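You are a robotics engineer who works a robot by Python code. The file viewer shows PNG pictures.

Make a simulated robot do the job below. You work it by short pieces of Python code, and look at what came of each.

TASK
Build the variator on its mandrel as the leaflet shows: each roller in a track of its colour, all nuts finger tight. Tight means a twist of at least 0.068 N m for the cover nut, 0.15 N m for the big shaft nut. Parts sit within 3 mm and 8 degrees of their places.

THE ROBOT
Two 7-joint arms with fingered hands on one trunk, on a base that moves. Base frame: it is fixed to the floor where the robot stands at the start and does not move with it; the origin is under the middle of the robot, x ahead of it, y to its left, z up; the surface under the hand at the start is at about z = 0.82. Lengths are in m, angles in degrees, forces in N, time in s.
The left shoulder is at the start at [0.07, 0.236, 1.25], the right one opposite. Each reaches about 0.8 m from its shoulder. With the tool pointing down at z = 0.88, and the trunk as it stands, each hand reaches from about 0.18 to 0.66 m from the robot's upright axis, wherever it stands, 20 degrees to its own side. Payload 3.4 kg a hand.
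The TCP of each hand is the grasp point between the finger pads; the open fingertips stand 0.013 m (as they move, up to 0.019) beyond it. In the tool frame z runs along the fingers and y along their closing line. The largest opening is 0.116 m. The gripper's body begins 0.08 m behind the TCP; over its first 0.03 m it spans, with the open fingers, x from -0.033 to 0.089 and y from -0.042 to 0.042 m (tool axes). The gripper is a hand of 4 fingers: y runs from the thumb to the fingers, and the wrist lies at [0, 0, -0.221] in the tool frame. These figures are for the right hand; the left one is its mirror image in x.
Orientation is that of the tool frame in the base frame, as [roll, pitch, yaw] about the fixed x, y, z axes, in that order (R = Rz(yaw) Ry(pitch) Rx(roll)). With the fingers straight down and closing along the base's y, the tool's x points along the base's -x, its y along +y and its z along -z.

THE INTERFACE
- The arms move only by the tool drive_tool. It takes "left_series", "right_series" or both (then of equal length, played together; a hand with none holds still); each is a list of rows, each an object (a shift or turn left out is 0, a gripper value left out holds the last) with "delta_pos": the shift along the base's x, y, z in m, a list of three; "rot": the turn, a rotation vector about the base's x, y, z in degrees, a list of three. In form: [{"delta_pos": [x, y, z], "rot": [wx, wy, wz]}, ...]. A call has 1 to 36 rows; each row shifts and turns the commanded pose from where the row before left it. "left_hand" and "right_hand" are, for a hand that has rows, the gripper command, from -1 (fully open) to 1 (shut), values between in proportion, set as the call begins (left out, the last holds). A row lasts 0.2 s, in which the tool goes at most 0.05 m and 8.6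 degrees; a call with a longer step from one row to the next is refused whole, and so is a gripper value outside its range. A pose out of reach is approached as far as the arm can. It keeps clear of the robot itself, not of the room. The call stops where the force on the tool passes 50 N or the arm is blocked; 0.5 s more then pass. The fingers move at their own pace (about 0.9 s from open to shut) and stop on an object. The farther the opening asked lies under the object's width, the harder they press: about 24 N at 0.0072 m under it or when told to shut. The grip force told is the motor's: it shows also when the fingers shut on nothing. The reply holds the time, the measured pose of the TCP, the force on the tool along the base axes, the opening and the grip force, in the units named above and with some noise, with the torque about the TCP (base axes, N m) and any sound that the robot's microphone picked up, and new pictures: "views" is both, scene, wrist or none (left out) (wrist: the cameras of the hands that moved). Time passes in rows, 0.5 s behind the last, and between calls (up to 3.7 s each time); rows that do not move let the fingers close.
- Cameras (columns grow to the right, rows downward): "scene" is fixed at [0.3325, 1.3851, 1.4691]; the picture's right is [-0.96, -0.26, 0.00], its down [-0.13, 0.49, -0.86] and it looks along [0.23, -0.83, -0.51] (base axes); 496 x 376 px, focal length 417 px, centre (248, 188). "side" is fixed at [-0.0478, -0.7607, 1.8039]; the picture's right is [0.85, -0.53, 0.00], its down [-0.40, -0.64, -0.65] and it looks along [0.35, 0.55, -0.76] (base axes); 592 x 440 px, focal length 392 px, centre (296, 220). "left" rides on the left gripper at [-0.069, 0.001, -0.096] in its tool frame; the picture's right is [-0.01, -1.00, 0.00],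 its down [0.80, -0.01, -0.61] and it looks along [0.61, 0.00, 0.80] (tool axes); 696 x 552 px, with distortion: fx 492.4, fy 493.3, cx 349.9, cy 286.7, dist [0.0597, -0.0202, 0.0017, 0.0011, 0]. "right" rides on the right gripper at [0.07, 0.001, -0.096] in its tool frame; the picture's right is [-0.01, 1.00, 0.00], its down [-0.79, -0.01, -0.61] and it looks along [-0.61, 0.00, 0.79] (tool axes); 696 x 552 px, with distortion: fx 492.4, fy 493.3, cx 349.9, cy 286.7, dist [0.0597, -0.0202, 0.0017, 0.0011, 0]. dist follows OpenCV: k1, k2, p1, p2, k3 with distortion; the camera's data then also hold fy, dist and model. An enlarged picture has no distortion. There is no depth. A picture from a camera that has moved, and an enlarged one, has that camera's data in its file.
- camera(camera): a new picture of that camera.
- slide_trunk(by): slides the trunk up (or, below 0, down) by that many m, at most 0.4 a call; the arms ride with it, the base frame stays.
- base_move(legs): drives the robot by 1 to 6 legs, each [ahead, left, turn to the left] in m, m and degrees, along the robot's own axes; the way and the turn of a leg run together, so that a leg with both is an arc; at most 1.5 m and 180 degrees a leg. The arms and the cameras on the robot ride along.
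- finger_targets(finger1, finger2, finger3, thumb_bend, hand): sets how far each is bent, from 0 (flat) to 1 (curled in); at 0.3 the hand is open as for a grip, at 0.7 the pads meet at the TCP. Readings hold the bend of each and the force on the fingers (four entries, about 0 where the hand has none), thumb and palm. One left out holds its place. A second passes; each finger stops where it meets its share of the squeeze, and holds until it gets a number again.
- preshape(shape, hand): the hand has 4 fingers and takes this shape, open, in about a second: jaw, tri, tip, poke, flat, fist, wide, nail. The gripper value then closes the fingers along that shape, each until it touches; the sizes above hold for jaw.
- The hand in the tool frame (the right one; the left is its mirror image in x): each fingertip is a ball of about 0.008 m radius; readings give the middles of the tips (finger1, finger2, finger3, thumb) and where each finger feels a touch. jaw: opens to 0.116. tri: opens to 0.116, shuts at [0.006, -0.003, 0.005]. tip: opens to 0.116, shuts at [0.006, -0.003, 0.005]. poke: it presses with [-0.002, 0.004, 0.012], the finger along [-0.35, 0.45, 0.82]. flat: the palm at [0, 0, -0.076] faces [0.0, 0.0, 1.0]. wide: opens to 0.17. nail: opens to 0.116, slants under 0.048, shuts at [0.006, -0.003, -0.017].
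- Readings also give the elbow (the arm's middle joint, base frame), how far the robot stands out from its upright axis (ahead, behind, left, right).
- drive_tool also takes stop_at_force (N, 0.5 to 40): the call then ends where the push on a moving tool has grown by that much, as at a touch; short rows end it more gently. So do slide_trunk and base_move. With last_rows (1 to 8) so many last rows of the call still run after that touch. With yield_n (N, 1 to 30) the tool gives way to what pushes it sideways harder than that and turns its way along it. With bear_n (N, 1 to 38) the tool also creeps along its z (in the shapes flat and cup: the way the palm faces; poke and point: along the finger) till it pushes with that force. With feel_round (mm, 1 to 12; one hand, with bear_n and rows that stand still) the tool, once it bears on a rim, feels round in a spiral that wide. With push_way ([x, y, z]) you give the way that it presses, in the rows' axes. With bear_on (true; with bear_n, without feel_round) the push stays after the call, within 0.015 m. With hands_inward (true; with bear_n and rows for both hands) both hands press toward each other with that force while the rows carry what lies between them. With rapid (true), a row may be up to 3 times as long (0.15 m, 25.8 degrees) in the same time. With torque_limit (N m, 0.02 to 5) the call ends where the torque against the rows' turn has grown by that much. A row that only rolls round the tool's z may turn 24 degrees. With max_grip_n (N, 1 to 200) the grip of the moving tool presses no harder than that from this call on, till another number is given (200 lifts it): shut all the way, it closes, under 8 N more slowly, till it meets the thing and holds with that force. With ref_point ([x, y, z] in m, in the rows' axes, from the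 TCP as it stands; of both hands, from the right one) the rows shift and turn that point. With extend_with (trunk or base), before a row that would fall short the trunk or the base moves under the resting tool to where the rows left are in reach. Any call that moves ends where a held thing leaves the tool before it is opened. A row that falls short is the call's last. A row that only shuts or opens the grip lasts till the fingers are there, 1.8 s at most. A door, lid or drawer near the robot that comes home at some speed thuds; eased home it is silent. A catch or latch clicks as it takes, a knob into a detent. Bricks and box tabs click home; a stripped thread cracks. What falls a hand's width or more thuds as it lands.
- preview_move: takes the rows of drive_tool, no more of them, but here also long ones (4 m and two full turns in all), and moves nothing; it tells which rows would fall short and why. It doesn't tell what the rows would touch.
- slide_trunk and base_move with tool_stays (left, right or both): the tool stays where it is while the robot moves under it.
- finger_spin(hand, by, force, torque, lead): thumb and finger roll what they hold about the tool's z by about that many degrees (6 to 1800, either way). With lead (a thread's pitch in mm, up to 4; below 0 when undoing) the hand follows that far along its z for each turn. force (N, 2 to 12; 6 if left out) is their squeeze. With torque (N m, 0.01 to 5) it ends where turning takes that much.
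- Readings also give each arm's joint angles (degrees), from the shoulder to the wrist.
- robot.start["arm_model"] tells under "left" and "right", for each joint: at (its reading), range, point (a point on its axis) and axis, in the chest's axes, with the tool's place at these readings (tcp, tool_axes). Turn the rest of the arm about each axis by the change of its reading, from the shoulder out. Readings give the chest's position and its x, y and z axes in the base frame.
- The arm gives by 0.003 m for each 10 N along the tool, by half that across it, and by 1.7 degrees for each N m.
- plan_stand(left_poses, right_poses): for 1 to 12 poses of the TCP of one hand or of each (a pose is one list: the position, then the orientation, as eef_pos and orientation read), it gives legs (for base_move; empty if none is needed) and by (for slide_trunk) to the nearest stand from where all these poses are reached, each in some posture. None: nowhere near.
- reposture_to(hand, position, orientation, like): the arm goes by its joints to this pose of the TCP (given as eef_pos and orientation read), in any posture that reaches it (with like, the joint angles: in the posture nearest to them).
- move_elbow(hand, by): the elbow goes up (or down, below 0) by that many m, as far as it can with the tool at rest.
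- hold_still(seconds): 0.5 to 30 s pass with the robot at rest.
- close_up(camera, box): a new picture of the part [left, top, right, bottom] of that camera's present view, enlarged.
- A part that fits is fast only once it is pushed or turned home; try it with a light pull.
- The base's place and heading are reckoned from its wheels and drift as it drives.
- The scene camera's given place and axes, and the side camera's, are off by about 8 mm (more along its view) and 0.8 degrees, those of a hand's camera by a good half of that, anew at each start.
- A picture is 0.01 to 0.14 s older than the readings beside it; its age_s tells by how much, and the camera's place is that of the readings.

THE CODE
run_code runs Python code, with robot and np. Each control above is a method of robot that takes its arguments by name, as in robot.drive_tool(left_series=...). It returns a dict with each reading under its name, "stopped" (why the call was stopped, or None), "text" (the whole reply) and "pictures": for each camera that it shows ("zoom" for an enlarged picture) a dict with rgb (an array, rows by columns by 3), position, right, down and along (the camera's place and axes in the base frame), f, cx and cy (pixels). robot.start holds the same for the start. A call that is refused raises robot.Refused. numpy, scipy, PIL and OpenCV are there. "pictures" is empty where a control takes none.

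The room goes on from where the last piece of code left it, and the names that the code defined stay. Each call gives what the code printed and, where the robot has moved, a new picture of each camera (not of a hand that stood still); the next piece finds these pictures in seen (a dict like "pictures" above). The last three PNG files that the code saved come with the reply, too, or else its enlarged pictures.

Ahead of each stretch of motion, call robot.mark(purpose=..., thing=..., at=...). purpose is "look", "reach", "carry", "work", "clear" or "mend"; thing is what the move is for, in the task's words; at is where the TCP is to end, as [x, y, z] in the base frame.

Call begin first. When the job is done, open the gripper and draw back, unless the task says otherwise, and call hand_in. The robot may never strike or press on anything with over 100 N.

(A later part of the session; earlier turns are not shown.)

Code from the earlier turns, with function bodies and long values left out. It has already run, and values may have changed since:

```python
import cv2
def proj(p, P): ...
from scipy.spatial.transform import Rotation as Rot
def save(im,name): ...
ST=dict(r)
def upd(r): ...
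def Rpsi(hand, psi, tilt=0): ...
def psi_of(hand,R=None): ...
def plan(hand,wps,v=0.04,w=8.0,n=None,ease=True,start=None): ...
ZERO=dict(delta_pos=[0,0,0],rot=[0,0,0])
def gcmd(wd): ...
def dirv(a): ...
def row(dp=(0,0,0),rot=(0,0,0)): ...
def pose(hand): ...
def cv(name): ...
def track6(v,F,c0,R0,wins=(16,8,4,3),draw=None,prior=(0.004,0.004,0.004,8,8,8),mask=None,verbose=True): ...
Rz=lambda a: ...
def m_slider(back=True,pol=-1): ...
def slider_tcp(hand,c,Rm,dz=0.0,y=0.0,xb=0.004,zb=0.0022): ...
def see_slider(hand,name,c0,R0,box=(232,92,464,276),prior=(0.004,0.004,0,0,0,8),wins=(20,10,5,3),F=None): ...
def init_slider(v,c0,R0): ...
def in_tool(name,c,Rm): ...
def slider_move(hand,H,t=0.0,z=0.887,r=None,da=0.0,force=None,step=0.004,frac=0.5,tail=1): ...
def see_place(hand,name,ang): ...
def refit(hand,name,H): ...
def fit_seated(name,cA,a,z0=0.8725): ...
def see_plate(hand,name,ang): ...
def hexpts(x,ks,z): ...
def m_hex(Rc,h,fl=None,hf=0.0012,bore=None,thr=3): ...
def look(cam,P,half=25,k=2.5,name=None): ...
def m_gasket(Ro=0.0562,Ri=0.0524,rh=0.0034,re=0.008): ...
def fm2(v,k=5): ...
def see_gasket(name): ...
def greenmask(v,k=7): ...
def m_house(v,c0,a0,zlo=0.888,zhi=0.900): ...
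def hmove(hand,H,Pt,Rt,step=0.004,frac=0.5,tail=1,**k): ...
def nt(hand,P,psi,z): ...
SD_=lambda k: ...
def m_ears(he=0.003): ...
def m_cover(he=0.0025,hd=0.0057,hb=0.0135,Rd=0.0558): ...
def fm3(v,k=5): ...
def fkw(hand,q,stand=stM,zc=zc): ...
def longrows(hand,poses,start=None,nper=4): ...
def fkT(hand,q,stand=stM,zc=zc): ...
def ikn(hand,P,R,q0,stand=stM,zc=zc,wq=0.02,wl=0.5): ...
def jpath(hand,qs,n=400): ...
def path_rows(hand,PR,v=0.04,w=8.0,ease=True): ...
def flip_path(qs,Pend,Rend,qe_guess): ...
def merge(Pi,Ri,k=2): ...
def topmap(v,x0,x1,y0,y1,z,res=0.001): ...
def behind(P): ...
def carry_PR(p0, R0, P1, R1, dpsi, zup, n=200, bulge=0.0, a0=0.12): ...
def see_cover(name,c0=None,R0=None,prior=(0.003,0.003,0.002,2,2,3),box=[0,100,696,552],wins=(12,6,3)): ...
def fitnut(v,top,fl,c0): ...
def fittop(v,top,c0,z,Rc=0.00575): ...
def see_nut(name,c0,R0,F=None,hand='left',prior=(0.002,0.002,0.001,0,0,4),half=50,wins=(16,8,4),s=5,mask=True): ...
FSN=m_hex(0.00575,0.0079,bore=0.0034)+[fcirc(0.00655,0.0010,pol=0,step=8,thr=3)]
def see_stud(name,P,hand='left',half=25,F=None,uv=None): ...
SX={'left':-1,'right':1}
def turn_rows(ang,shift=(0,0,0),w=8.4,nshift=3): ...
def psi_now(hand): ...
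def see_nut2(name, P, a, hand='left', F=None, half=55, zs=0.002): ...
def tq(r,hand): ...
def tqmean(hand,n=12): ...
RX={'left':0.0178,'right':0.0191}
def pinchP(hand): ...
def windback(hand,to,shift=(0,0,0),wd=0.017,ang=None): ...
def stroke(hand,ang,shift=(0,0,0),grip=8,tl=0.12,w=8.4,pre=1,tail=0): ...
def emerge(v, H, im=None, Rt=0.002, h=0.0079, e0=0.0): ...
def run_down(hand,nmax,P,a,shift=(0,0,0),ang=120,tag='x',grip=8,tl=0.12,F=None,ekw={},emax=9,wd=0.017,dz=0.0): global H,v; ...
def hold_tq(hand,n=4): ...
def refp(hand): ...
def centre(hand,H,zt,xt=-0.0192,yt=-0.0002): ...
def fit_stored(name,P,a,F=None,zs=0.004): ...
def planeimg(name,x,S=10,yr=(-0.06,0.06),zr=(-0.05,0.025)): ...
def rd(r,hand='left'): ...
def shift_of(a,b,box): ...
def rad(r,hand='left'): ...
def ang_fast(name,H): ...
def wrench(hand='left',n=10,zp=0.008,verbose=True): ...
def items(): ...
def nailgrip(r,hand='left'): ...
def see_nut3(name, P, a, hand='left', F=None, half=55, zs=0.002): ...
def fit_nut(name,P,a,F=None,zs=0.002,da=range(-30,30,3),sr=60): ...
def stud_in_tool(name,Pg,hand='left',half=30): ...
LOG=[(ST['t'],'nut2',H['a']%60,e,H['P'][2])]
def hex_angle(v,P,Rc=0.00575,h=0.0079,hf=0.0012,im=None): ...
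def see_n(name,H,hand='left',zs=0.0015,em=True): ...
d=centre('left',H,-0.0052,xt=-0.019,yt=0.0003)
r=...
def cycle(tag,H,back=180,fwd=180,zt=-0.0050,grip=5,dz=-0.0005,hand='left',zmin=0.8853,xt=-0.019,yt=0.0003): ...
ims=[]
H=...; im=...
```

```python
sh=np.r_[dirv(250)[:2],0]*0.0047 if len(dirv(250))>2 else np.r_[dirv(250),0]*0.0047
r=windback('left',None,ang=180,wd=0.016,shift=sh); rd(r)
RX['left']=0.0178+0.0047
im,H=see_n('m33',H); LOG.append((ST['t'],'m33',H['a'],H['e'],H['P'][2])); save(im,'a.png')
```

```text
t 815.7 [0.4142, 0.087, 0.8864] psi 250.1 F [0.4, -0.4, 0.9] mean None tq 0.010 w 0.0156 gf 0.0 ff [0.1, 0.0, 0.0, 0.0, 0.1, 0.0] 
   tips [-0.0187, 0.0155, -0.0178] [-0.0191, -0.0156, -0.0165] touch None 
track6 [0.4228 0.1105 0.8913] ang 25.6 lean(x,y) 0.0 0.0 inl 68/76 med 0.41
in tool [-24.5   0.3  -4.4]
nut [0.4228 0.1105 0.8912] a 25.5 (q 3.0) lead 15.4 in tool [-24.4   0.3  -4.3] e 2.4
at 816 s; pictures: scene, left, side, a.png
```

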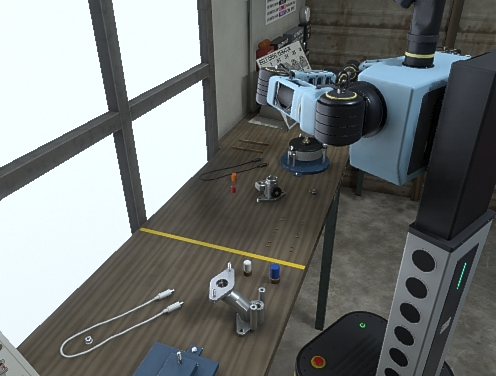

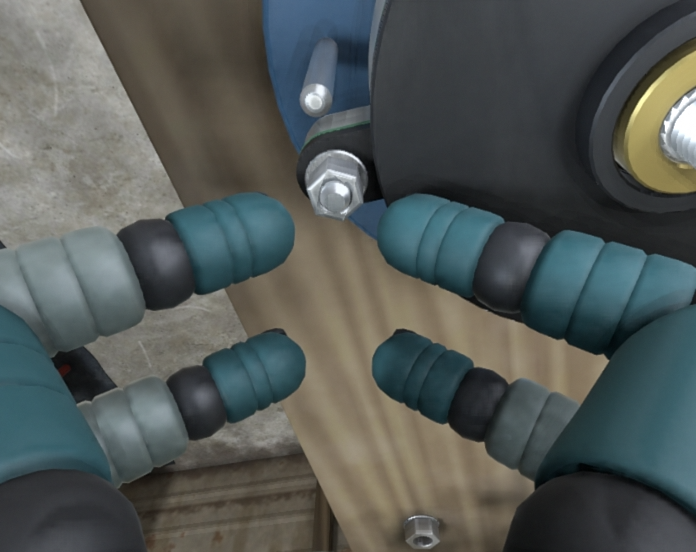

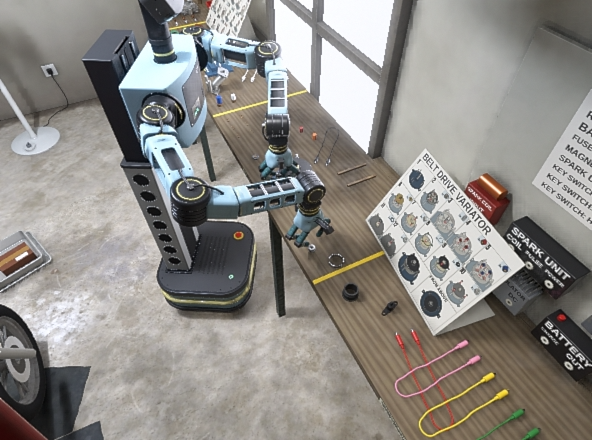

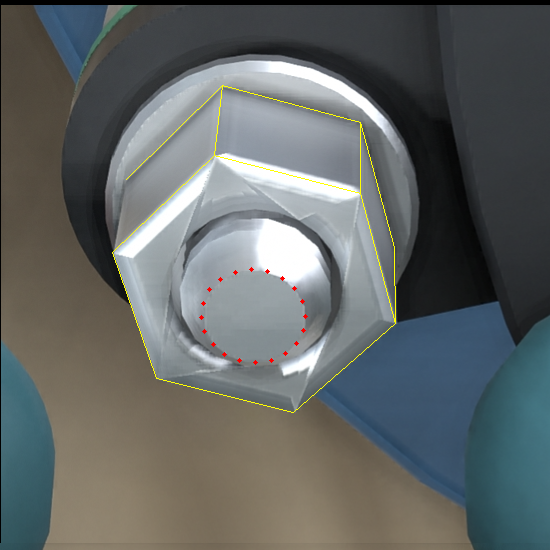

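```python
d=centre('left',H,-0.0049,xt=-0.0238,yt=0.0003); print(d)
r=upd(robot.drive_tool(left_series=[row(d,(0,0,8.4)),row(rot=(0,0,5)),ZERO],left_hand=1,max_grip_n=5,ref_point=refp('left'))); rd(r); rad(r); print(r['left_fingertips'][1:3])
im,H1=see_n('m34',H,em=False); ims=[im]
if nailgrip(r):
    r=upd(robot.drive_tool(left_series=turn_rows(-193,shift=(0,0,-0.0005),nshift=20),ref_point=refp('left'),torque_limit=0.15)); rd(r); rad(r); print(r['left_fingertips'][1:3])
    im,H1=see_n('m35',H,em=False); ims.append(im)
save(np.hstack(ims),'a.png')
```

```text
[ 0.0002  0.0006 -0.0006]
t 816.8 [0.4196, 0.0878, 0.8857] psi 263.3 F [0.3, -1.1, 2.1] mean None tq 0.008 w 0.0 gf 5.1 ff [5.0, 0.0, 0.0, 0.0, 5.1, 0.0] 
   tips [-0.0192, 0.009, -0.0177] [-0.0194, -0.008, -0.0177] touch [[-0.0218, 0.0046, -0.0114], None, None, [-0.0199, -0.0035, -0.011]] 
   force in tool [ 1.  -0.4 -2.1]
[[0.0194, 0.0071, -0.0176], [0.019, -0.0073, -0.0178]]
track6 [0.422  0.1118 0.8912] ang 25.6 lean(x,y) 0.0 0.0 inl 58/67 med 0.53
in tool [-24.5   0.7  -4.5]
nut [0.422  0.1118 0.8912] a 25.5 (q 2.6) lead 2.2 in tool [-24.5   0.7  -4.5] e None
t 822.4 [0.4287, 0.1311, 0.8872] psi 70.0 F [-1.8, 5.4, 1.9] mean None tq -0.012 w 0.0 gf 4.9 ff [4.1, 0.1, 0.1, 0.0, 8.2, 0.0] 
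   tips [-0.0192, 0.009, -0.0177] [-0.0193, -0.0079, -0.018] touch [[-0.0222, 0.0049, -0.0097], None, None, [-0.0213, -0.0042, -0.0095]] 
   force in tool [ 4.5 -3.5 -1.9]
[[0.0185, 0.0063, -0.0196], [0.019, -0.0061, -0.0189]]
track6 [0.4213 0.1084 0.8911] ang 3.4 lean(x,y) 0.0 0.0 inl 56/63 med 0.43
in tool [-24.1   0.5  -3.8]
nut [0.4213 0.1085 0.8909] a 14.5 (q 2.5) lead 4.5 in tool [-24.    0.5  -3.6] e None
at 822 s; pictures: scene, left, side, a.png
```

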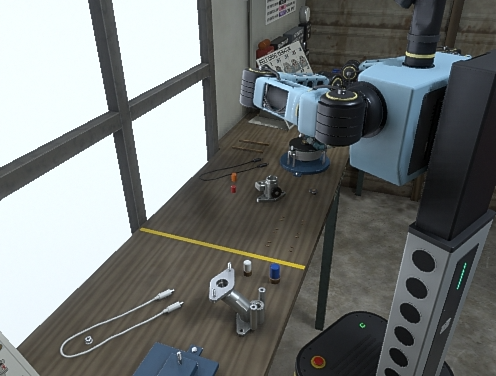

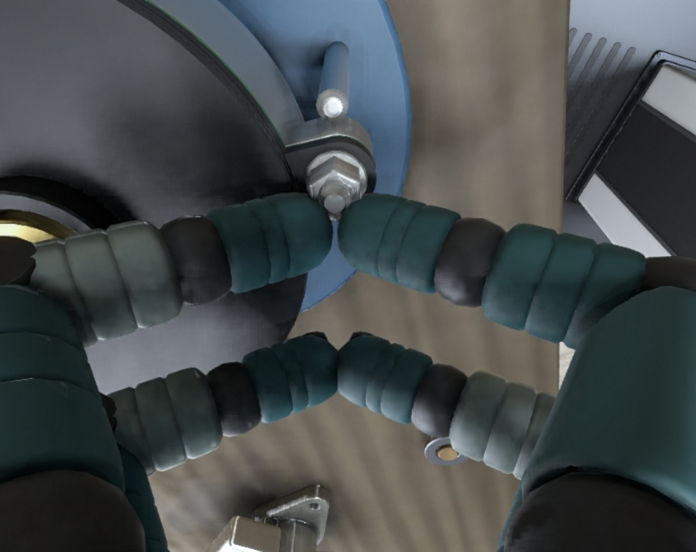

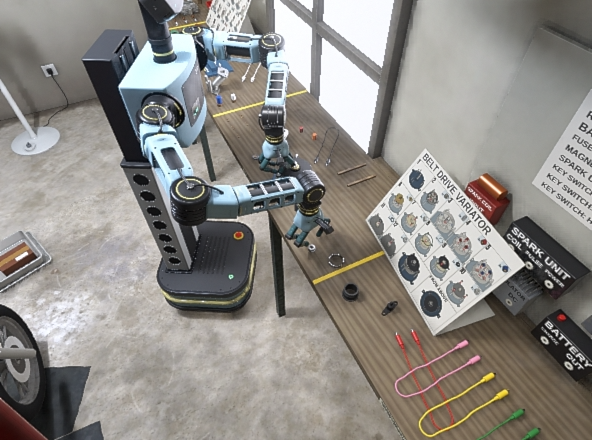

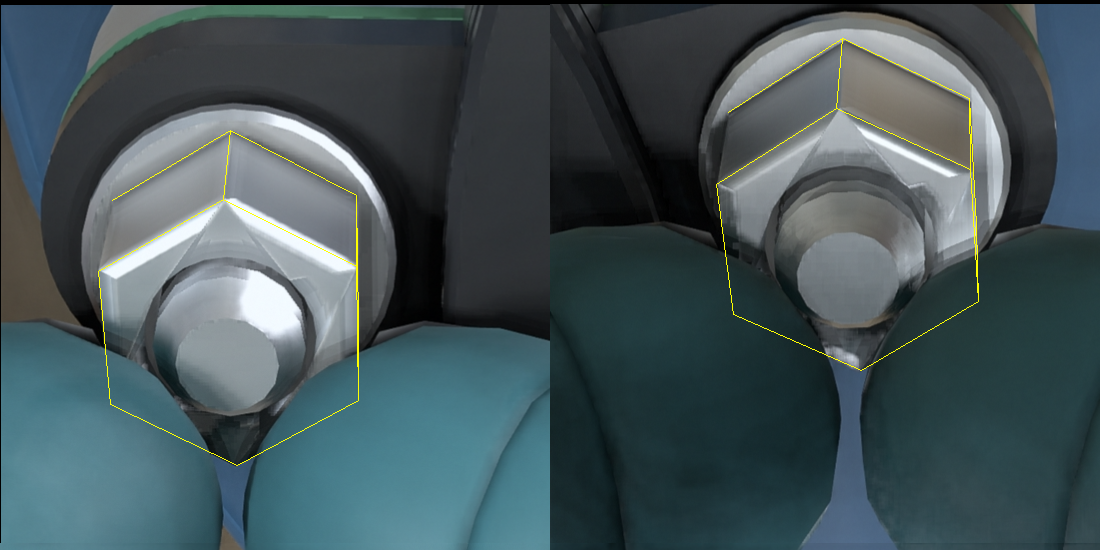

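```python
REF={'left':[-0.0236,0.0006],'right':[0.0236,0.0]}
def refp(hand):
    p,R=pose(hand); return [float(x) for x in R.apply([REF[hand][0],REF[hand][1],-0.010])]
def tq(r,hand):
    R=Rot.from_euler('xyz',r[hand+'_orientation'],degrees=True); a=R.apply([REF[hand][0],REF[hand][1],-0.010]); F=np.array(r[hand+'_contact_force']); M=np.array(r[hand+'_moment'])
    return (M-np.cross(a,F))[2],F
def cycle(tag,H,back=180,fwd=180,zt=-0.0049,grip=5,dz=-0.0005,hand='left',zmin=0.8850,xt=-0.0239,yt=0.0005,shift=(0,0,0),tl=0.15):
    r=windback(hand,None,ang=back,wd=0.016,shift=shift)
    im,H=see_n(tag,H,hand=hand); LOG.append((ST['t'],tag,H['a'],H['e'],H['P'][2]))
    d=centre(hand,H,zt,xt=xt,yt=yt); d[2]=max(d[2],zmin-ST[hand+'_eef_pos'][2]); d=d*(np.abs(d)>0.0003)*0.8
    lead=(H['a']-psi_now(hand)+30)%60-30; lead=float(np.clip(lead-2,-8.4,8.4))*(abs(lead-2)>3)
    r=upd(robot.drive_tool(**{hand+'_series':[row(d,(0,0,lead)),ZERO,ZERO],hand+'_hand':1},max_grip_n=grip,ref_point=refp(hand))); rd(r,hand); rad(r,hand)
    if not nailgrip(r,hand): print('NO GRIP'); return False,im,H
    r=upd(robot.drive_tool(**{hand+'_series':turn_rows(-fwd-lead,shift=(0,0,dz),nshift=20)},ref_point=refp(hand),torque_limit=tl)); rd(r,hand); rad(r,hand)
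    im2,H2=see_n(tag+'e',H,hand=hand,em=True)
    return nailgrip(r,hand) and not r['stopped'],np.vstack([im,im2]),H
p,R=pose('left'); sh=Rz(182).apply(R.apply([-0.0005,0,0]))
ims=[]
for k in range(2):
    ok,im,H=cycle('m4%d'%k,H,back=182 if k==0 else 180); ims.append(im)
    if not ok: break
save(np.hstack([i if i.shape[0]==1100 else np.vstack([i,i*0]) for i in ims]),'a.png')
```

```text
track6 [0.4223 0.1091 0.891 ] ang 13.3 lean(x,y) 0.0 0.0 inl 66/75 med 0.46
in tool [-26.    1.6  -4.9]
nut [0.4223 0.1091 0.891 ] a 14.0 (q 2.8) lead 1.8 in tool [-26.    1.6  -4.9] e 2.85
t 830.5 [0.4134, 0.0866, 0.8869] psi 252.1 F [-0.9, -0.1, 1.8] mean [0.08, -0.64, 0.99] tq 0.010 w 0.0 gf 4.7 ff [4.5, 0.0, 0.0, 0.0, 4.3, 0.0] 
   tips [-0.0191, 0.0097, -0.0179] [-0.019, -0.0082, -0.0182] touch [[-0.0222, 0.0057, -0.0108], None, None, [-0.0221, -0.0033, -0.0106]] 
   force in tool [ 0.6 -0.3 -1. ]
t 835.5 [0.4287, 0.1327, 0.887] psi 72.2 F [0.7, 2.9, 1.9] mean None tq 0.014 w 0.0 gf 5.0 ff [6.6, 0.0, 0.0, 0.0, 5.9, 0.0] 
   tips [-0.0193, 0.0094, -0.017] [-0.0188, -0.0081, -0.0171] touch [[-0.0231, 0.0058, -0.0098], None, None, [-0.0227, -0.0049, -0.0084]] 
   force in tool [ 3.  -0.2 -1.9]
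track6 [0.4219 0.1086 0.8905] ang 21.6 lean(x,y) 0.0 0.0 inl 56/63 med 0.41
in tool [-24.9   0.6  -3.6]
nut [0.4219 0.1086 0.8905] a 21.0 (q 2.7) lead 8.8 in tool [-24.9   0.6  -3.6] e 3.55
track6 [0.4223 0.1093 0.8906] ang 20.8 lean(x,y) 0.0 0.0 inl 69/74 med 0.30
in tool [-23.7   0.5  -4.2]
nut [0.4223 0.1093 0.8906] a 20.5 (q 3.3) lead 8.2 in tool [-23.7   0.5  -4.2] e 3.45
t 842.4 [0.4173, 0.0859, 0.8859] psi 258.6 F [-1.0, -1.8, 1.5] mean [-0.33, -0.48, 1.61] tq 0.014 w 0.0 gf 3.0 ff [1.5, 0.0, 0.0, 0.0, 0.9, 0.1] 
   tips [-0.0192, 0.0079, -0.0182] [-0.0192, -0.0064, -0.018] touch [[-0.0221, 0.0047, -0.0099], None, None, [-0.0216, -0.0029, -0.0112]] 
   force in tool [ 0.5  0.2 -1.6]
NO GRIP
at 843 s; pictures: scene, left, side, a.png
```

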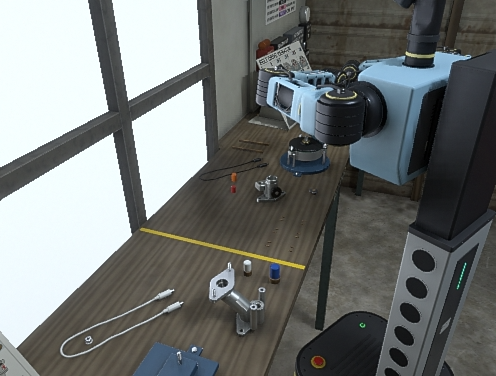

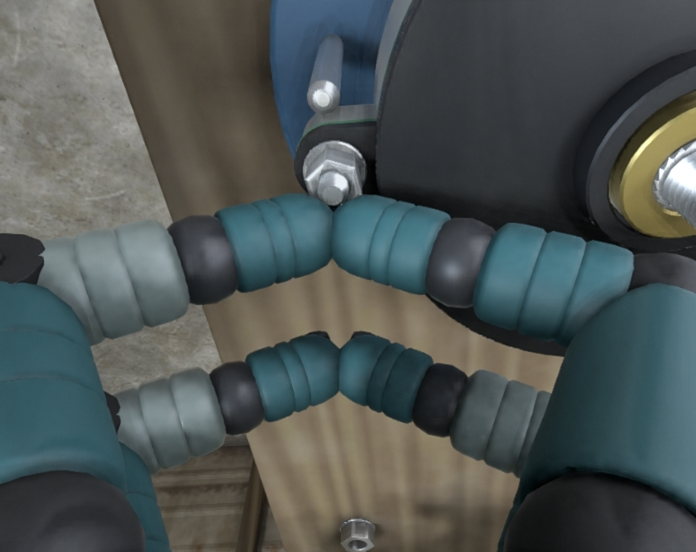

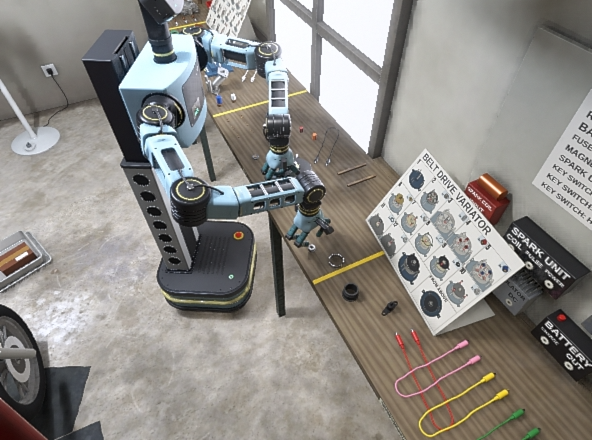

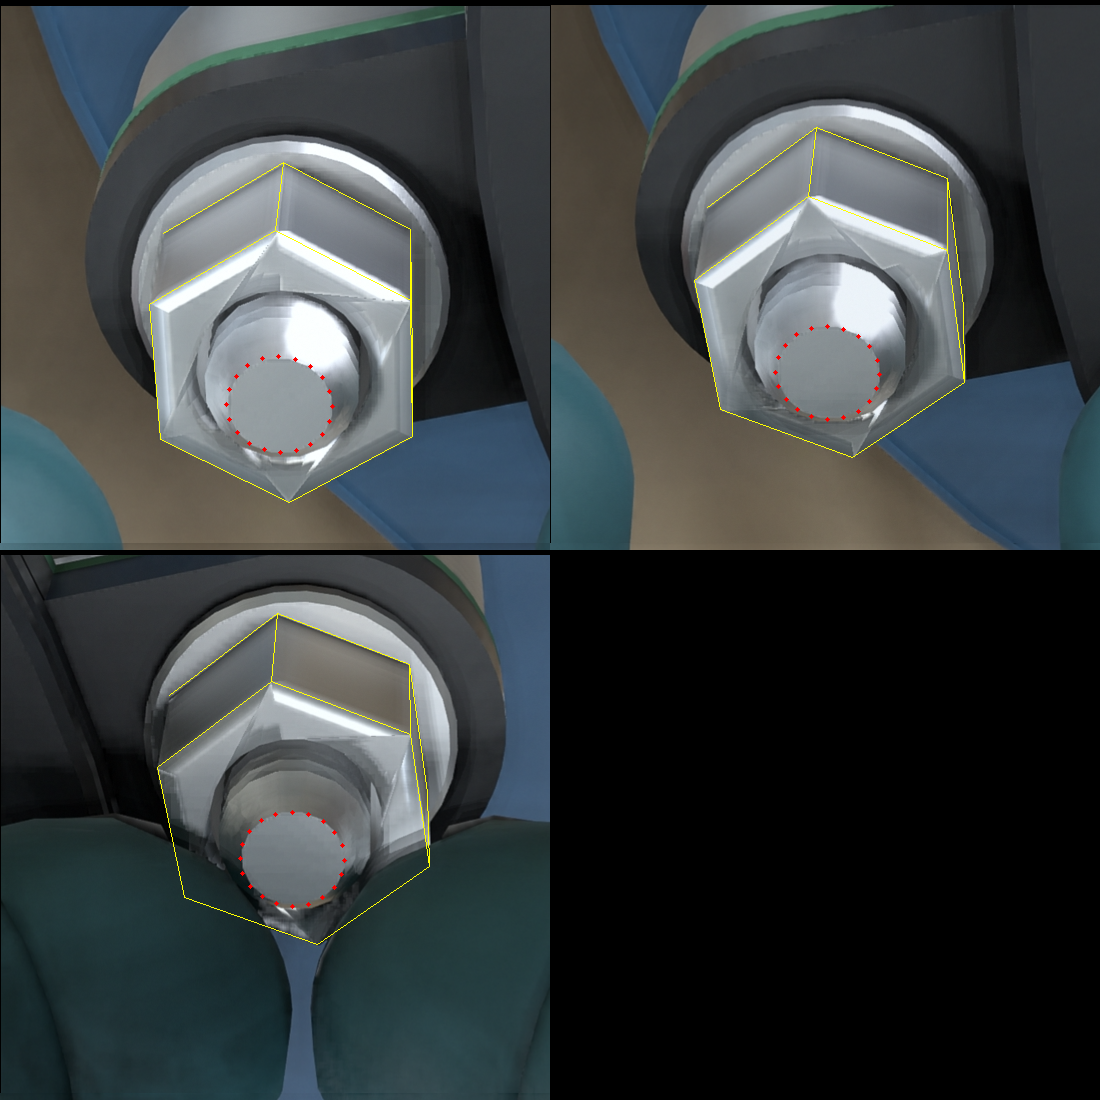

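```python
rows=[ZERO]+turn_rows(-59.5)
rows[-2]['delta_pos']=[0,0,-0.001]; rows[-1]['delta_pos']=[0,0,-0.0008]
r=upd(robot.drive_tool(left_series=rows,left_hand=gcmd(0.012),ref_point=refp('left'))); rd(r)
im,H=see_n('m42',H); ims=[im]
def bite(H,hand='left',zt=-0.006,xt=-0.0239,yt=0.0005,grip=5,zmin=0.882,turn=True):
    d=centre(hand,H,zt,xt=xt,yt=yt); d[2]=max(d[2],zmin-ST[hand+'_eef_pos'][2]); d=d*(np.abs(d)>0.0003)*0.8
    lead=(H['a']-psi_now(hand)+30)%60-30; lead=float(np.clip(lead-2,-8.4,8.4))*(abs(lead-2)>3)*turn
    r=upd(robot.drive_tool(**{hand+'_series':[row(d,(0,0,lead)),ZERO,ZERO],hand+'_hand':1},max_grip_n=grip,ref_point=refp(hand))); rd(r,hand); rad(r,hand); return r
r=bite(H)
im,H1=see_n('m43',H); ims.append(im)
save(np.hstack(ims),'a.png')
```

```text
t 846.9 [0.4, 0.1008, 0.8835] psi 198.9 F [-0.5, 0.5, 0.0] mean None tq -0.015 w 0.0121 gf 0.1 ff [0.1, 0.0, 0.0, 0.0, 0.0, 0.0] 
   tips [-0.0195, 0.0133, -0.0177] [-0.0198, -0.013, -0.0178] touch None 
track6 [0.423  0.1111 0.8909] ang 17.3 lean(x,y) 0.0 0.0 inl 72/77 med 0.42
in tool [-25.    2.5  -6.5]
nut [0.4229 0.1111 0.8909] a 19.0 (q 2.6) lead 0.1 in tool [-25.    2.5  -6.5] e 3.45
t 848.1 [0.3998, 0.1027, 0.8843] psi 198.9 F [-0.7, -0.4, 3.8] mean [-1.27, -0.44, 1.29] tq 0.003 w 0.0007 gf 3.1 ff [0.0, 0.0, 0.0, 0.0, 0.0, 0.0] 
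   tips [-0.0187, 0.0077, -0.019] [-0.0193, -0.0068, -0.0195] touch None 
   force in tool [ 1.3  0.  -1.3]
track6 [0.423  0.1111 0.8898] ang 22.5 lean(x,y) 0.0 0.0 inl 59/67 med 0.47
in tool [-24.5   0.4  -4.7]
nut [0.423  0.1111 0.8898] a 18.0 (q 2.1) lead -0.9 in tool [-24.5   0.3  -4.8] e 3.45
at 848 s; pictures: scene, left, side, a.png
```

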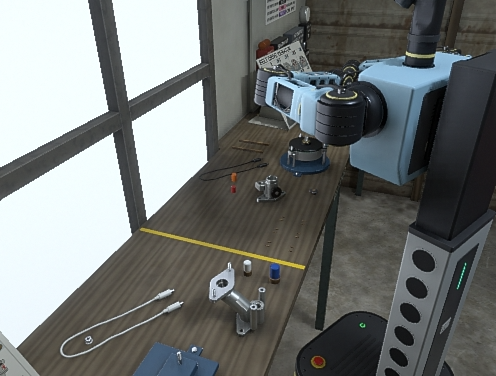

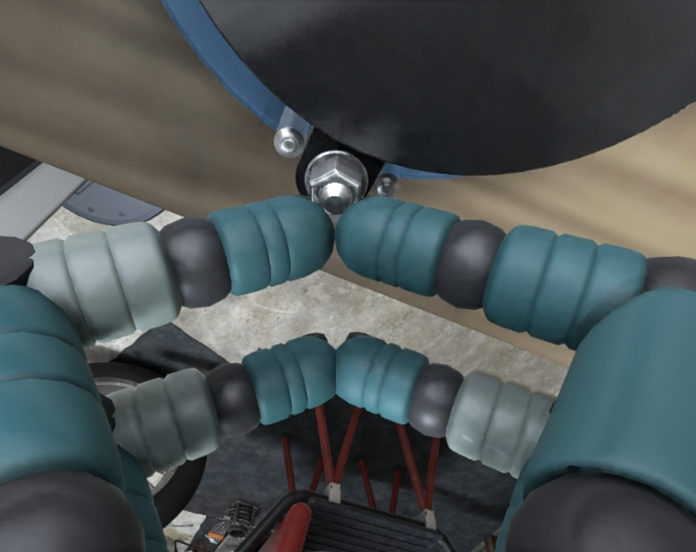

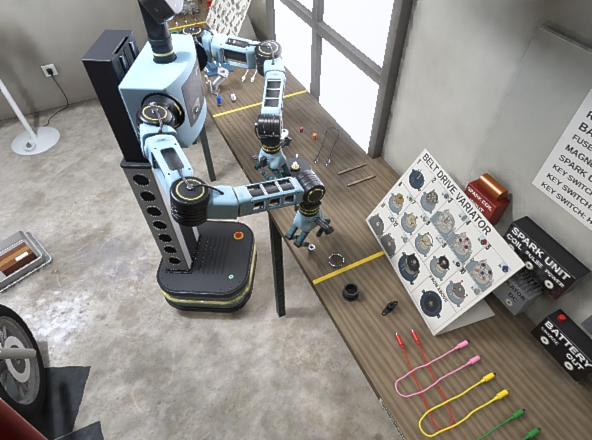

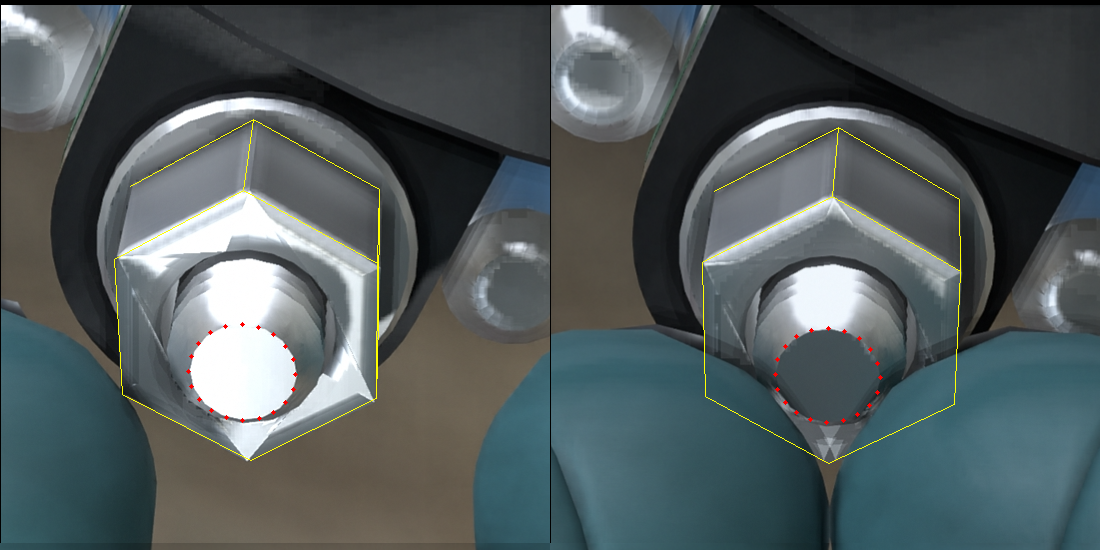

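```python
def rect_at(name,c,z,ang,half=0.012,Sx=40):
    v=cv(name); n=int(2*half*1000*Sx); u=(np.arange(n)-n/2)/Sx/1000; X,Y=np.meshgrid(u,-u); e1=np.array([np.cos(np.radians(ang)),np.sin(np.radians(ang))]); e2=np.array([-e1[1],e1[0]])
    P=np.stack([c[0]+X*e1[0]+Y*e2[0],c[1]+X*e1[1]+Y*e2[1],np.full(X.shape,z)],-1).reshape(-1,3); uv=proj(v,P).astype(np.float32)
    return cv2.remap(v['rgb'],uv[:,0].reshape(n,n),uv[:,1].reshape(n,n),cv2.INTER_CUBIC)
def refit(name,P,a):
    v,im,H2=fit_nut(name,P,a,zs=0.0015); a,q=hex_angle(v,H2['P']); c,Rn=track6(v,FSN,H2['P'],Rz(a),wins=(5,3),prior=(0.001,0.001,0.0015,0,0,0),mask=fm3(v),verbose=False); return c
ims=[]
for k in ['m41','m40e','m42']:
    c=refit(k,H['P'],20); im=rect_at(k,c,c[2],173.6,half=0.011,Sx=30); im=np.clip(255*(im/255.)**0.55,0,255).astype(np.uint8).copy()
    cv2.circle(im,(330,330),int(6.55*30),(255,0,0),1)
    for y in (-7.75,7.75): cv2.line(im,(0,int(330+y*30)),(330,int(330+y*30)),(0,255,0),1)
    cam=np.array(cv(k)['position'])-c; print(k,c,'view tan',(np.array([cam[0]*np.cos(np.radians(173.6))+cam[1]*np.sin(np.radians(173.6)),-cam[0]*np.sin(np.radians(173.6))+cam[1]*np.cos(np.radians(173.6))])/cam[2]).round(3)); ims.append(im)
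save(np.hstack(ims),'a.png')
```

```text
track6 [0.4223 0.1093 0.8907] ang 21.0 lean(x,y) 0.0 0.0 inl 67/73 med 0.37
in tool [-23.7   0.5  -4.2]
m41 [0.4223 0.1093 0.8906] view tan [-0.13  -0.456]
track6 [0.4222 0.1091 0.89  ] ang 48.0 lean(x,y) 0.0 0.0 inl 31/43 med 0.67
in tool [-24.4   0.8  -3.2]
m40e [0.4222 0.1091 0.89  ] view tan [0.125 0.445]
track6 [0.423  0.1111 0.8909] ang 17.3 lean(x,y) 0.0 0.0 inl 72/77 med 0.39
in tool [-25.    2.5  -6.5]
m42 [0.4229 0.1111 0.8909] view tan [-0.449 -0.146]
at 848 s; pictures: a.png
```

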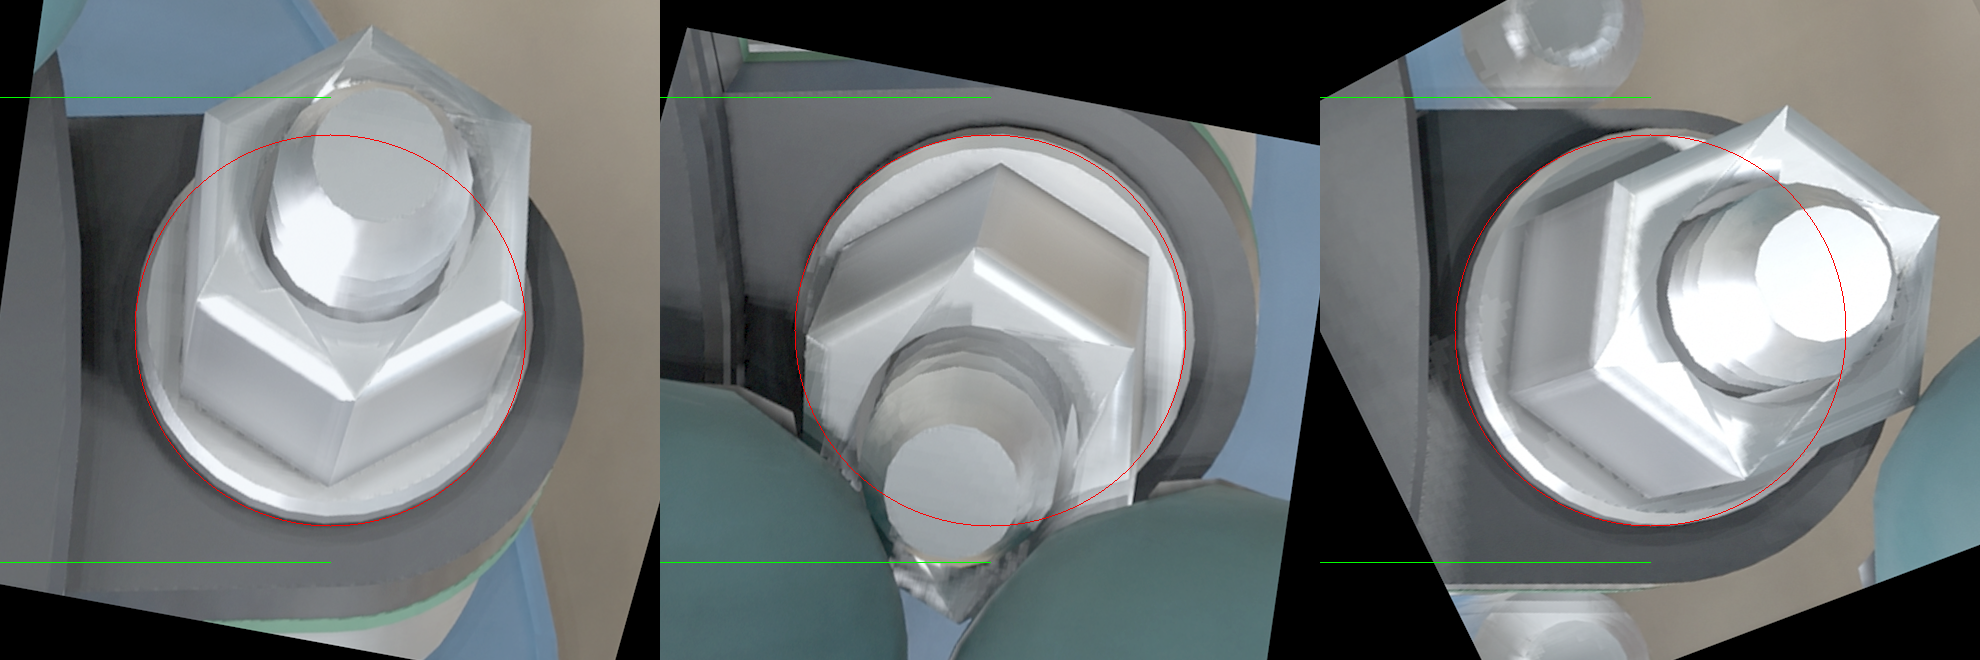

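```python
def lean_pose(hand,P,psi,t=20,s=0.0073,hc=0.0118,y0=0.0004):
    R=Rpsi(hand,psi,-t); a=np.radians(psi); ball=np.array(P)+s*np.array([np.cos(a),np.sin(a),0])+[0,0,hc]
    return ball-R.apply([0.019*SX[hand],y0,-0.0177]),R
stL=(0.171,0.4176,-35.2); P2=np.array([0.4227,0.1105,0.8903]); q=ST['left_joint angles']
for ps in (224,210,198.5,170,140,104):
    T,R=lean_pose('left',P2,ps); e,qq=ikn('left',T,R,q,stand=stL,zc=1.172); print(ps,T.round(4),'e %.1f'%e,qq.round(0))
T,R=lean_pose('left',P2,198.5)
rows=longrows('left',[(T,R)]+[lean_pose('left',P2,ps) for ps in (170,140,104,140,170,200,224)])
print(robot.preview_move(left_series=rows)['text'][:400])
```

```text
224 [0.4092 0.0969 0.879 ] e 9.2 [  74.  -20.  -90.   65. -111.  106.   73.]
210 [0.4064 0.1006 0.879 ] e 2.3 [  73.  -20.  -90.   68. -116.  106.   62.]
198.5 [0.4047 0.1041 0.879 ] e 0.0 [  88.  -20. -104.   74.  -99.   94.   58.]
170 [0.4038 0.1134 0.879 ] e 0.0 [  94.  -14. -108.   89. -101.   84.   41.]
140 [0.4078 0.1225 0.879 ] e 0.0 [  97.   -6. -110.  103. -107.   73.   18.]
104 [0.4177 0.1289 0.879 ] e 0.0 [ 100.    5. -113.  110. -109.   58.  -18.]
left hand would fall short: row 32 (row 32: joint 2 at its end (1 is at the shoulder); short by 0.003 m and 8.0 degrees; no clear posture reaches the last pose from here; it does with the base -0.071 m ahead and -0.071 to the left; it does with the tool turned by [-10.0, -10.0, -5.0] degrees about the base axes; with extend_with the robot looks for a place from which the rows are in reach)
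left fi
at 848 s; pictures: scene, side
```

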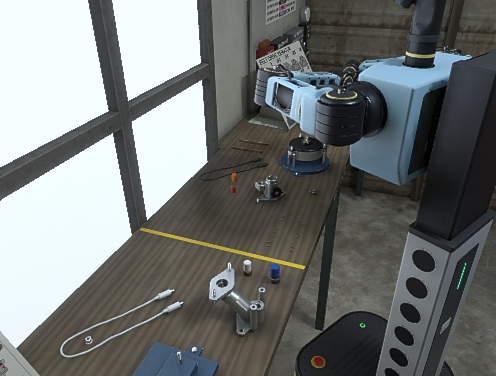

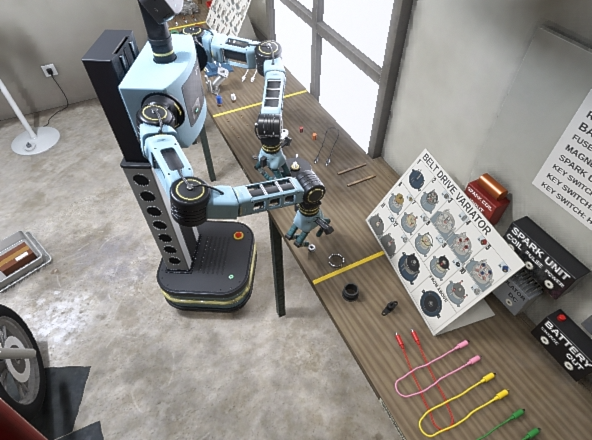

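```python
PAIR={'left':'far','right':'far'}
def lean_pose(hand,P,psi,t=20,s=0.0073,hc=0.0118,y0=0.0):
    R=Rpsi(hand,psi,-t); a=np.radians(psi); ball=np.array(P)+s*np.array([np.cos(a),np.sin(a),0])+[0,0,hc]
    return ball-R.apply([-0.019*SX[hand],y0,-0.0177]),R
def idx(hand): return ((1,2),(1,2)) if PAIR[hand]=='far' else ((0,3),(0,4))
def nailgrip(r,hand='left',fmin=2):
    (i,j),(a,b)=idx(hand); T=r.get(hand+'_touch') or [None]*4; ff=r[hand+'_finger forces']; Fp=r[hand+'_fingertips']
    return T[i] is not None and T[j] is not None and min(ff[a],ff[b])>fmin and min(T[i][2]-Fp[i][2],T[j][2]-Fp[j][2])>0.005
def setref(hand,t=20,s=0.0073,hc=0.0118):
    T,R=lean_pose(hand,[0,0,0],0,t,s,hc); REF[hand]=list(R.inv().apply(np.array([0,0,0.005])-T))
def refp(hand):
    p,R=pose(hand); return [float(x) for x in R.apply(REF[hand])]
def tq(r,hand):
    R=Rot.from_euler('xyz',r[hand+'_orientation'],degrees=True); a=R.apply(REF[hand]); F=np.array(r[hand+'_contact_force']); M=np.array(r[hand+'_moment'])
    return (M-np.cross(a,F))[2],F
def rd(r,hand='left'):
    t,F=tq(r,hand); Fm=r.get(hand+'_mean force'); (i,j),_=idx(hand); R=Rot.from_euler('xyz',r[hand+'_orientation'],degrees=True); ps=psi_of(hand,R); Fl=Rz(-ps).apply(Fm if Fm is not None else F)
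    T=r.get(hand+'_touch'); Fp=np.array(r[hand+'_fingertips'])
    print('t %.1f'%r['t'],r[hand+'_eef_pos'],'psi %.1f'%(ps%360),'F(out,left,up)',Fl.round(1),'tq %.3f'%t,'gf',r[hand+'_gripper_force'],'ff',r[hand+'_finger forces'],'\n   tips',(Fp[[i,j]]*1000).round(1).tolist(),'touch',T and [x and (np.array(x)*1000).round(1).tolist() for x in T],r['stopped'] or '')
setref('left'); print(REF)
T,R=lean_pose('left',P2,199.5); p0,R0=pose('left')
mid=lean_pose('left',P2+np.r_[dirv(199)[:2],0]*0.027+[0,0,0.002],199,t=8)
print(p0,mid[0],T)
rows=[ZERO]+plan('left',[(p0+[0,0,0.005],R0),mid,(T,R)],v=0.012,w=5)
print(len(rows),robot.preview_move(left_series=rows)['text'][:100])
pp,RR=p0.copy(),R0
for w_ in rows:
    pp=pp+w_['delta_pos']; RR=Rot.from_rotvec(np.radians(w_['rot']))*RR
    f=lambda x:(Rz(-199).apply(pp+RR.apply([x,0,-0.009])-P2)*1000).round(1)
    print('near nail',f(-0.019),'far nail',f(0.019))
```

```text
{'left': [np.float64(0.014465980842877419), np.float64(-1.0883015888053586e-18), np.float64(-0.008813343132378446)], 'right': [0.0236, 0.0]}
[0.4006 0.1032 0.8846] [0.4104 0.1063 0.8892] [0.4384 0.116  0.892 ]
7 every row is in reach
left fingertips at the last pose, as now bent (base frame): [[0.445, 0.127, 0.
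near nail [ 4.4 -0.2  3.5] far nail [42.4 -0.2  3.1]
near nail [ 4.4 -0.2  8.5] far nail [42.4 -0.2  8.1]
near nail [ 0.3 -0.1  9.7] far nail [38.2 -0.1  6.4]
near nail [-6.8  0.  10.9] far nail [30.7  0.1  4.8]
near nail [-15.1  -0.   12.8] far nail [21.8  0.1  3.9]
near nail [-25.5  -0.2  15.2] far nail [10.7  0.1  3.6]
near nail [-31.4  -0.3  16.6] far nail [4.3 0.  3.6]
at 848 s; pictures: scene, side
```

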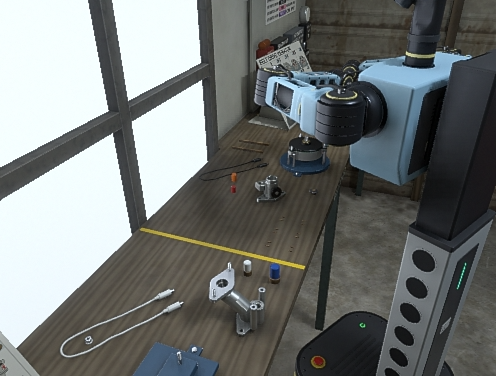

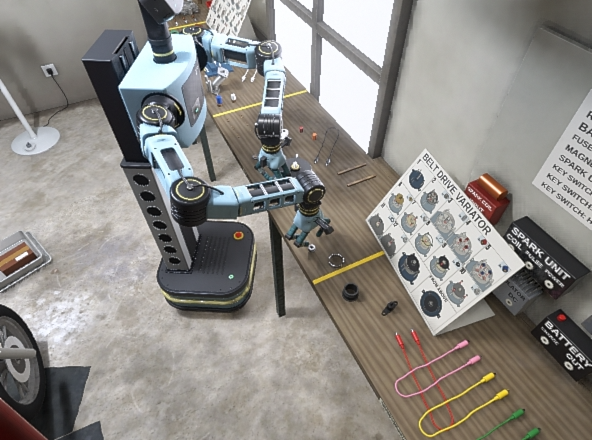

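```python
robot.mark(purpose='work',thing='cover nut 2',at=[float(x) for x in T])
r=upd(robot.drive_tool(left_series=rows,left_hand=gcmd(0.014))); rd(r)
def rel(H,hand='left'):
    # place of the working pair's middle against the nut: outward, left, up (mm)
    b=H['R'].apply(np.array([-0.019*SX[hand],0,-0.0177])-H['t'][0]); return Rz(-psi_of(hand,H['R'])).apply(b)
H['P']=P2.copy()
im,H=see_n('m50',H); print('s,left,hc',(rel(H)*1000).round(1)); save(im,'a.png')
```

```text
t 851.5 [0.4379, 0.1143, 0.8913] psi 199.4 F(out,left,up) [0.2 0.6 0.2] tq -0.019 gf 0.0 ff [0.0, 0.1, 0.0, 0.0, 0.0, 0.0] 
   tips [[19.1, 15.9, -16.8], [19.6, -14.5, -16.3]] touch None 
track6 [0.4227 0.1103 0.8907] ang 18.3 lean(x,y) 0.0 0.0 inl 68/85 med 0.46
in tool [16.3  1.3 -4.3]
nut [0.4228 0.1103 0.8908] a 22.0 (q 2.3) lead 2.6 in tool [16.3  1.3 -4.3] e 3.55
s,left,hc [ 7.   1.3 11.7]
at 852 s; pictures: scene, left, side, a.png
```

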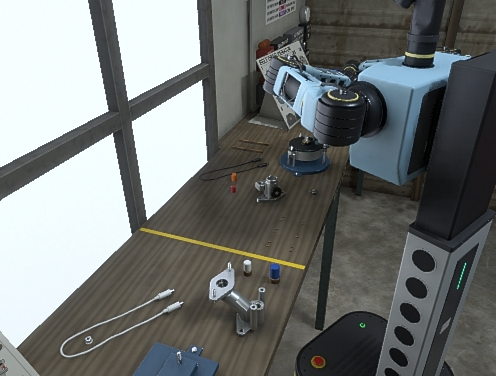

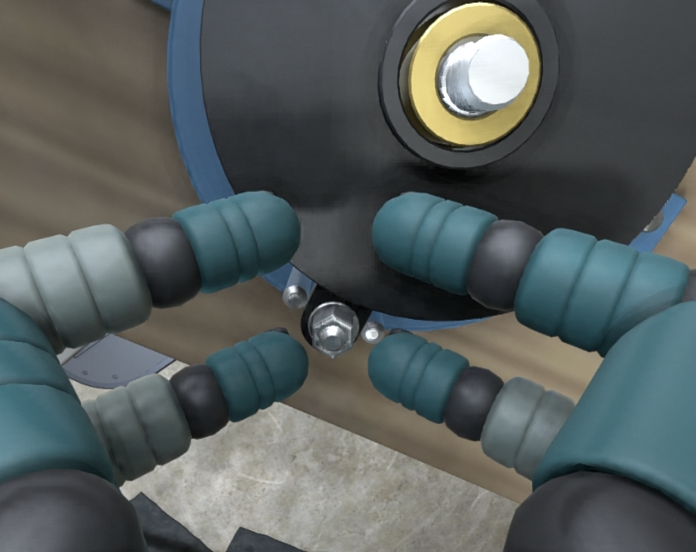

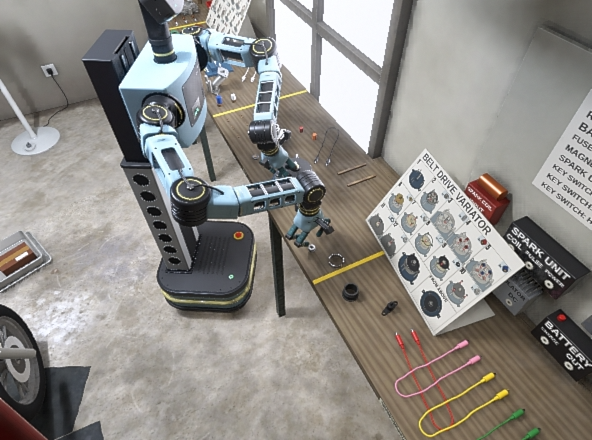

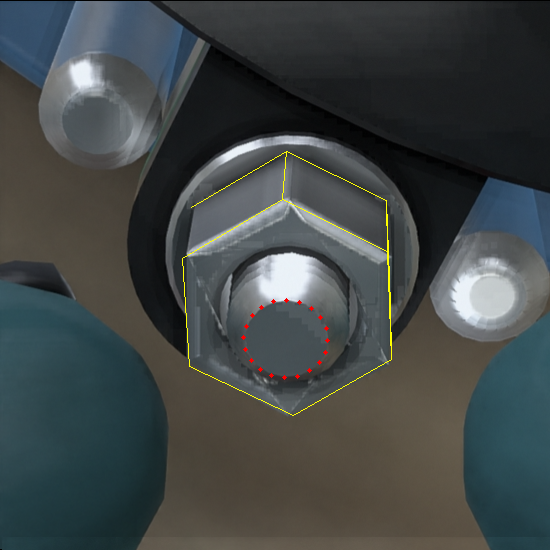

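```python
def lbite(H,hand='left',s=0.0073,hc=0.0118,grip=5,turn=True,k=0.85):
    e=np.array([s,0,hc])-rel(H,hand); e=e*(np.abs(e)>0.00025)*k; d=Rz(psi_now(hand)).apply(e)
    lead=(H['a']-psi_now(hand)+30)%60-30; lead=float(np.clip(lead-2,-8.4,8.4))*(abs(lead-2)>3)*turn
    r=upd(robot.drive_tool(**{hand+'_series':[row(d,(0,0,lead)),ZERO,ZERO],hand+'_hand':1},max_grip_n=grip,ref_point=refp(hand))); rd(r,hand); return r
r=lbite(H)
im,H1=see_n('m51',H); print('s,left,hc',(rel(H1)*1000).round(1)); ims=[im]
if nailgrip(r):
    r=upd(robot.drive_tool(left_series=turn_rows(-120,shift=(0,0,-0.0003),nshift=14),ref_point=refp('left'),torque_limit=0.15)); rd(r)
    im,H1=see_n('m52',H); print('s,left,hc',(rel(H1)*1000).round(1)); ims.append(im)
save(np.hstack(ims),'a.png')
```

```text
t 852.7 [0.4361, 0.1158, 0.8907] psi 199.4 F(out,left,up) [1.2 0.2 0.2] tq 0.004 gf 5.5 ff [0.1, 4.9, 4.4, 0.1, 0.1, 0.0] 
   tips [[18.9, 7.5, -17.8], [19.1, -8.5, -18.1]] touch [None, [15.0, 4.1, -10.9], [14.8, -4.8, -11.3], None] 
track6 [0.423  0.1107 0.8905] ang 18.3 lean(x,y) 0.0 0.0 inl 64/74 med 0.42
in tool [14.4 -0.  -4.4]
nut [0.4231 0.1107 0.8906] a 20.0 (q 1.9) lead 0.6 in tool [14.3 -0.  -4.5] e 3.45
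s,left,hc [ 8.8 -0.1 10.9]
t 856.4 [0.4188, 0.0936, 0.8911] psi 79.5 F(out,left,up) [ 0.2 -0.6  0.8] tq 0.019 gf 4.8 ff [0.0, 4.8, 4.2, 0.0, 0.1, 0.1] 
   tips [[18.9, 7.5, -17.8], [19.1, -8.5, -18.1]] touch [None, [13.7, 4.8, -10.1], [14.6, -5.0, -9.5], None] 
track6 [0.4214 0.1086 0.8899] ang 24.5 lean(x,y) 0.0 0.0 inl 69/75 med 0.26
in tool [14.4  0.2 -3.3]
nut [0.4214 0.1086 0.89  ] a 25.0 (q 2.5) lead 5.5 in tool [14.4  0.2 -3.3] e 3.5
s,left,hc [ 9.2  0.1 12. ]
at 856 s; pictures: scene, left, side, a.png
```

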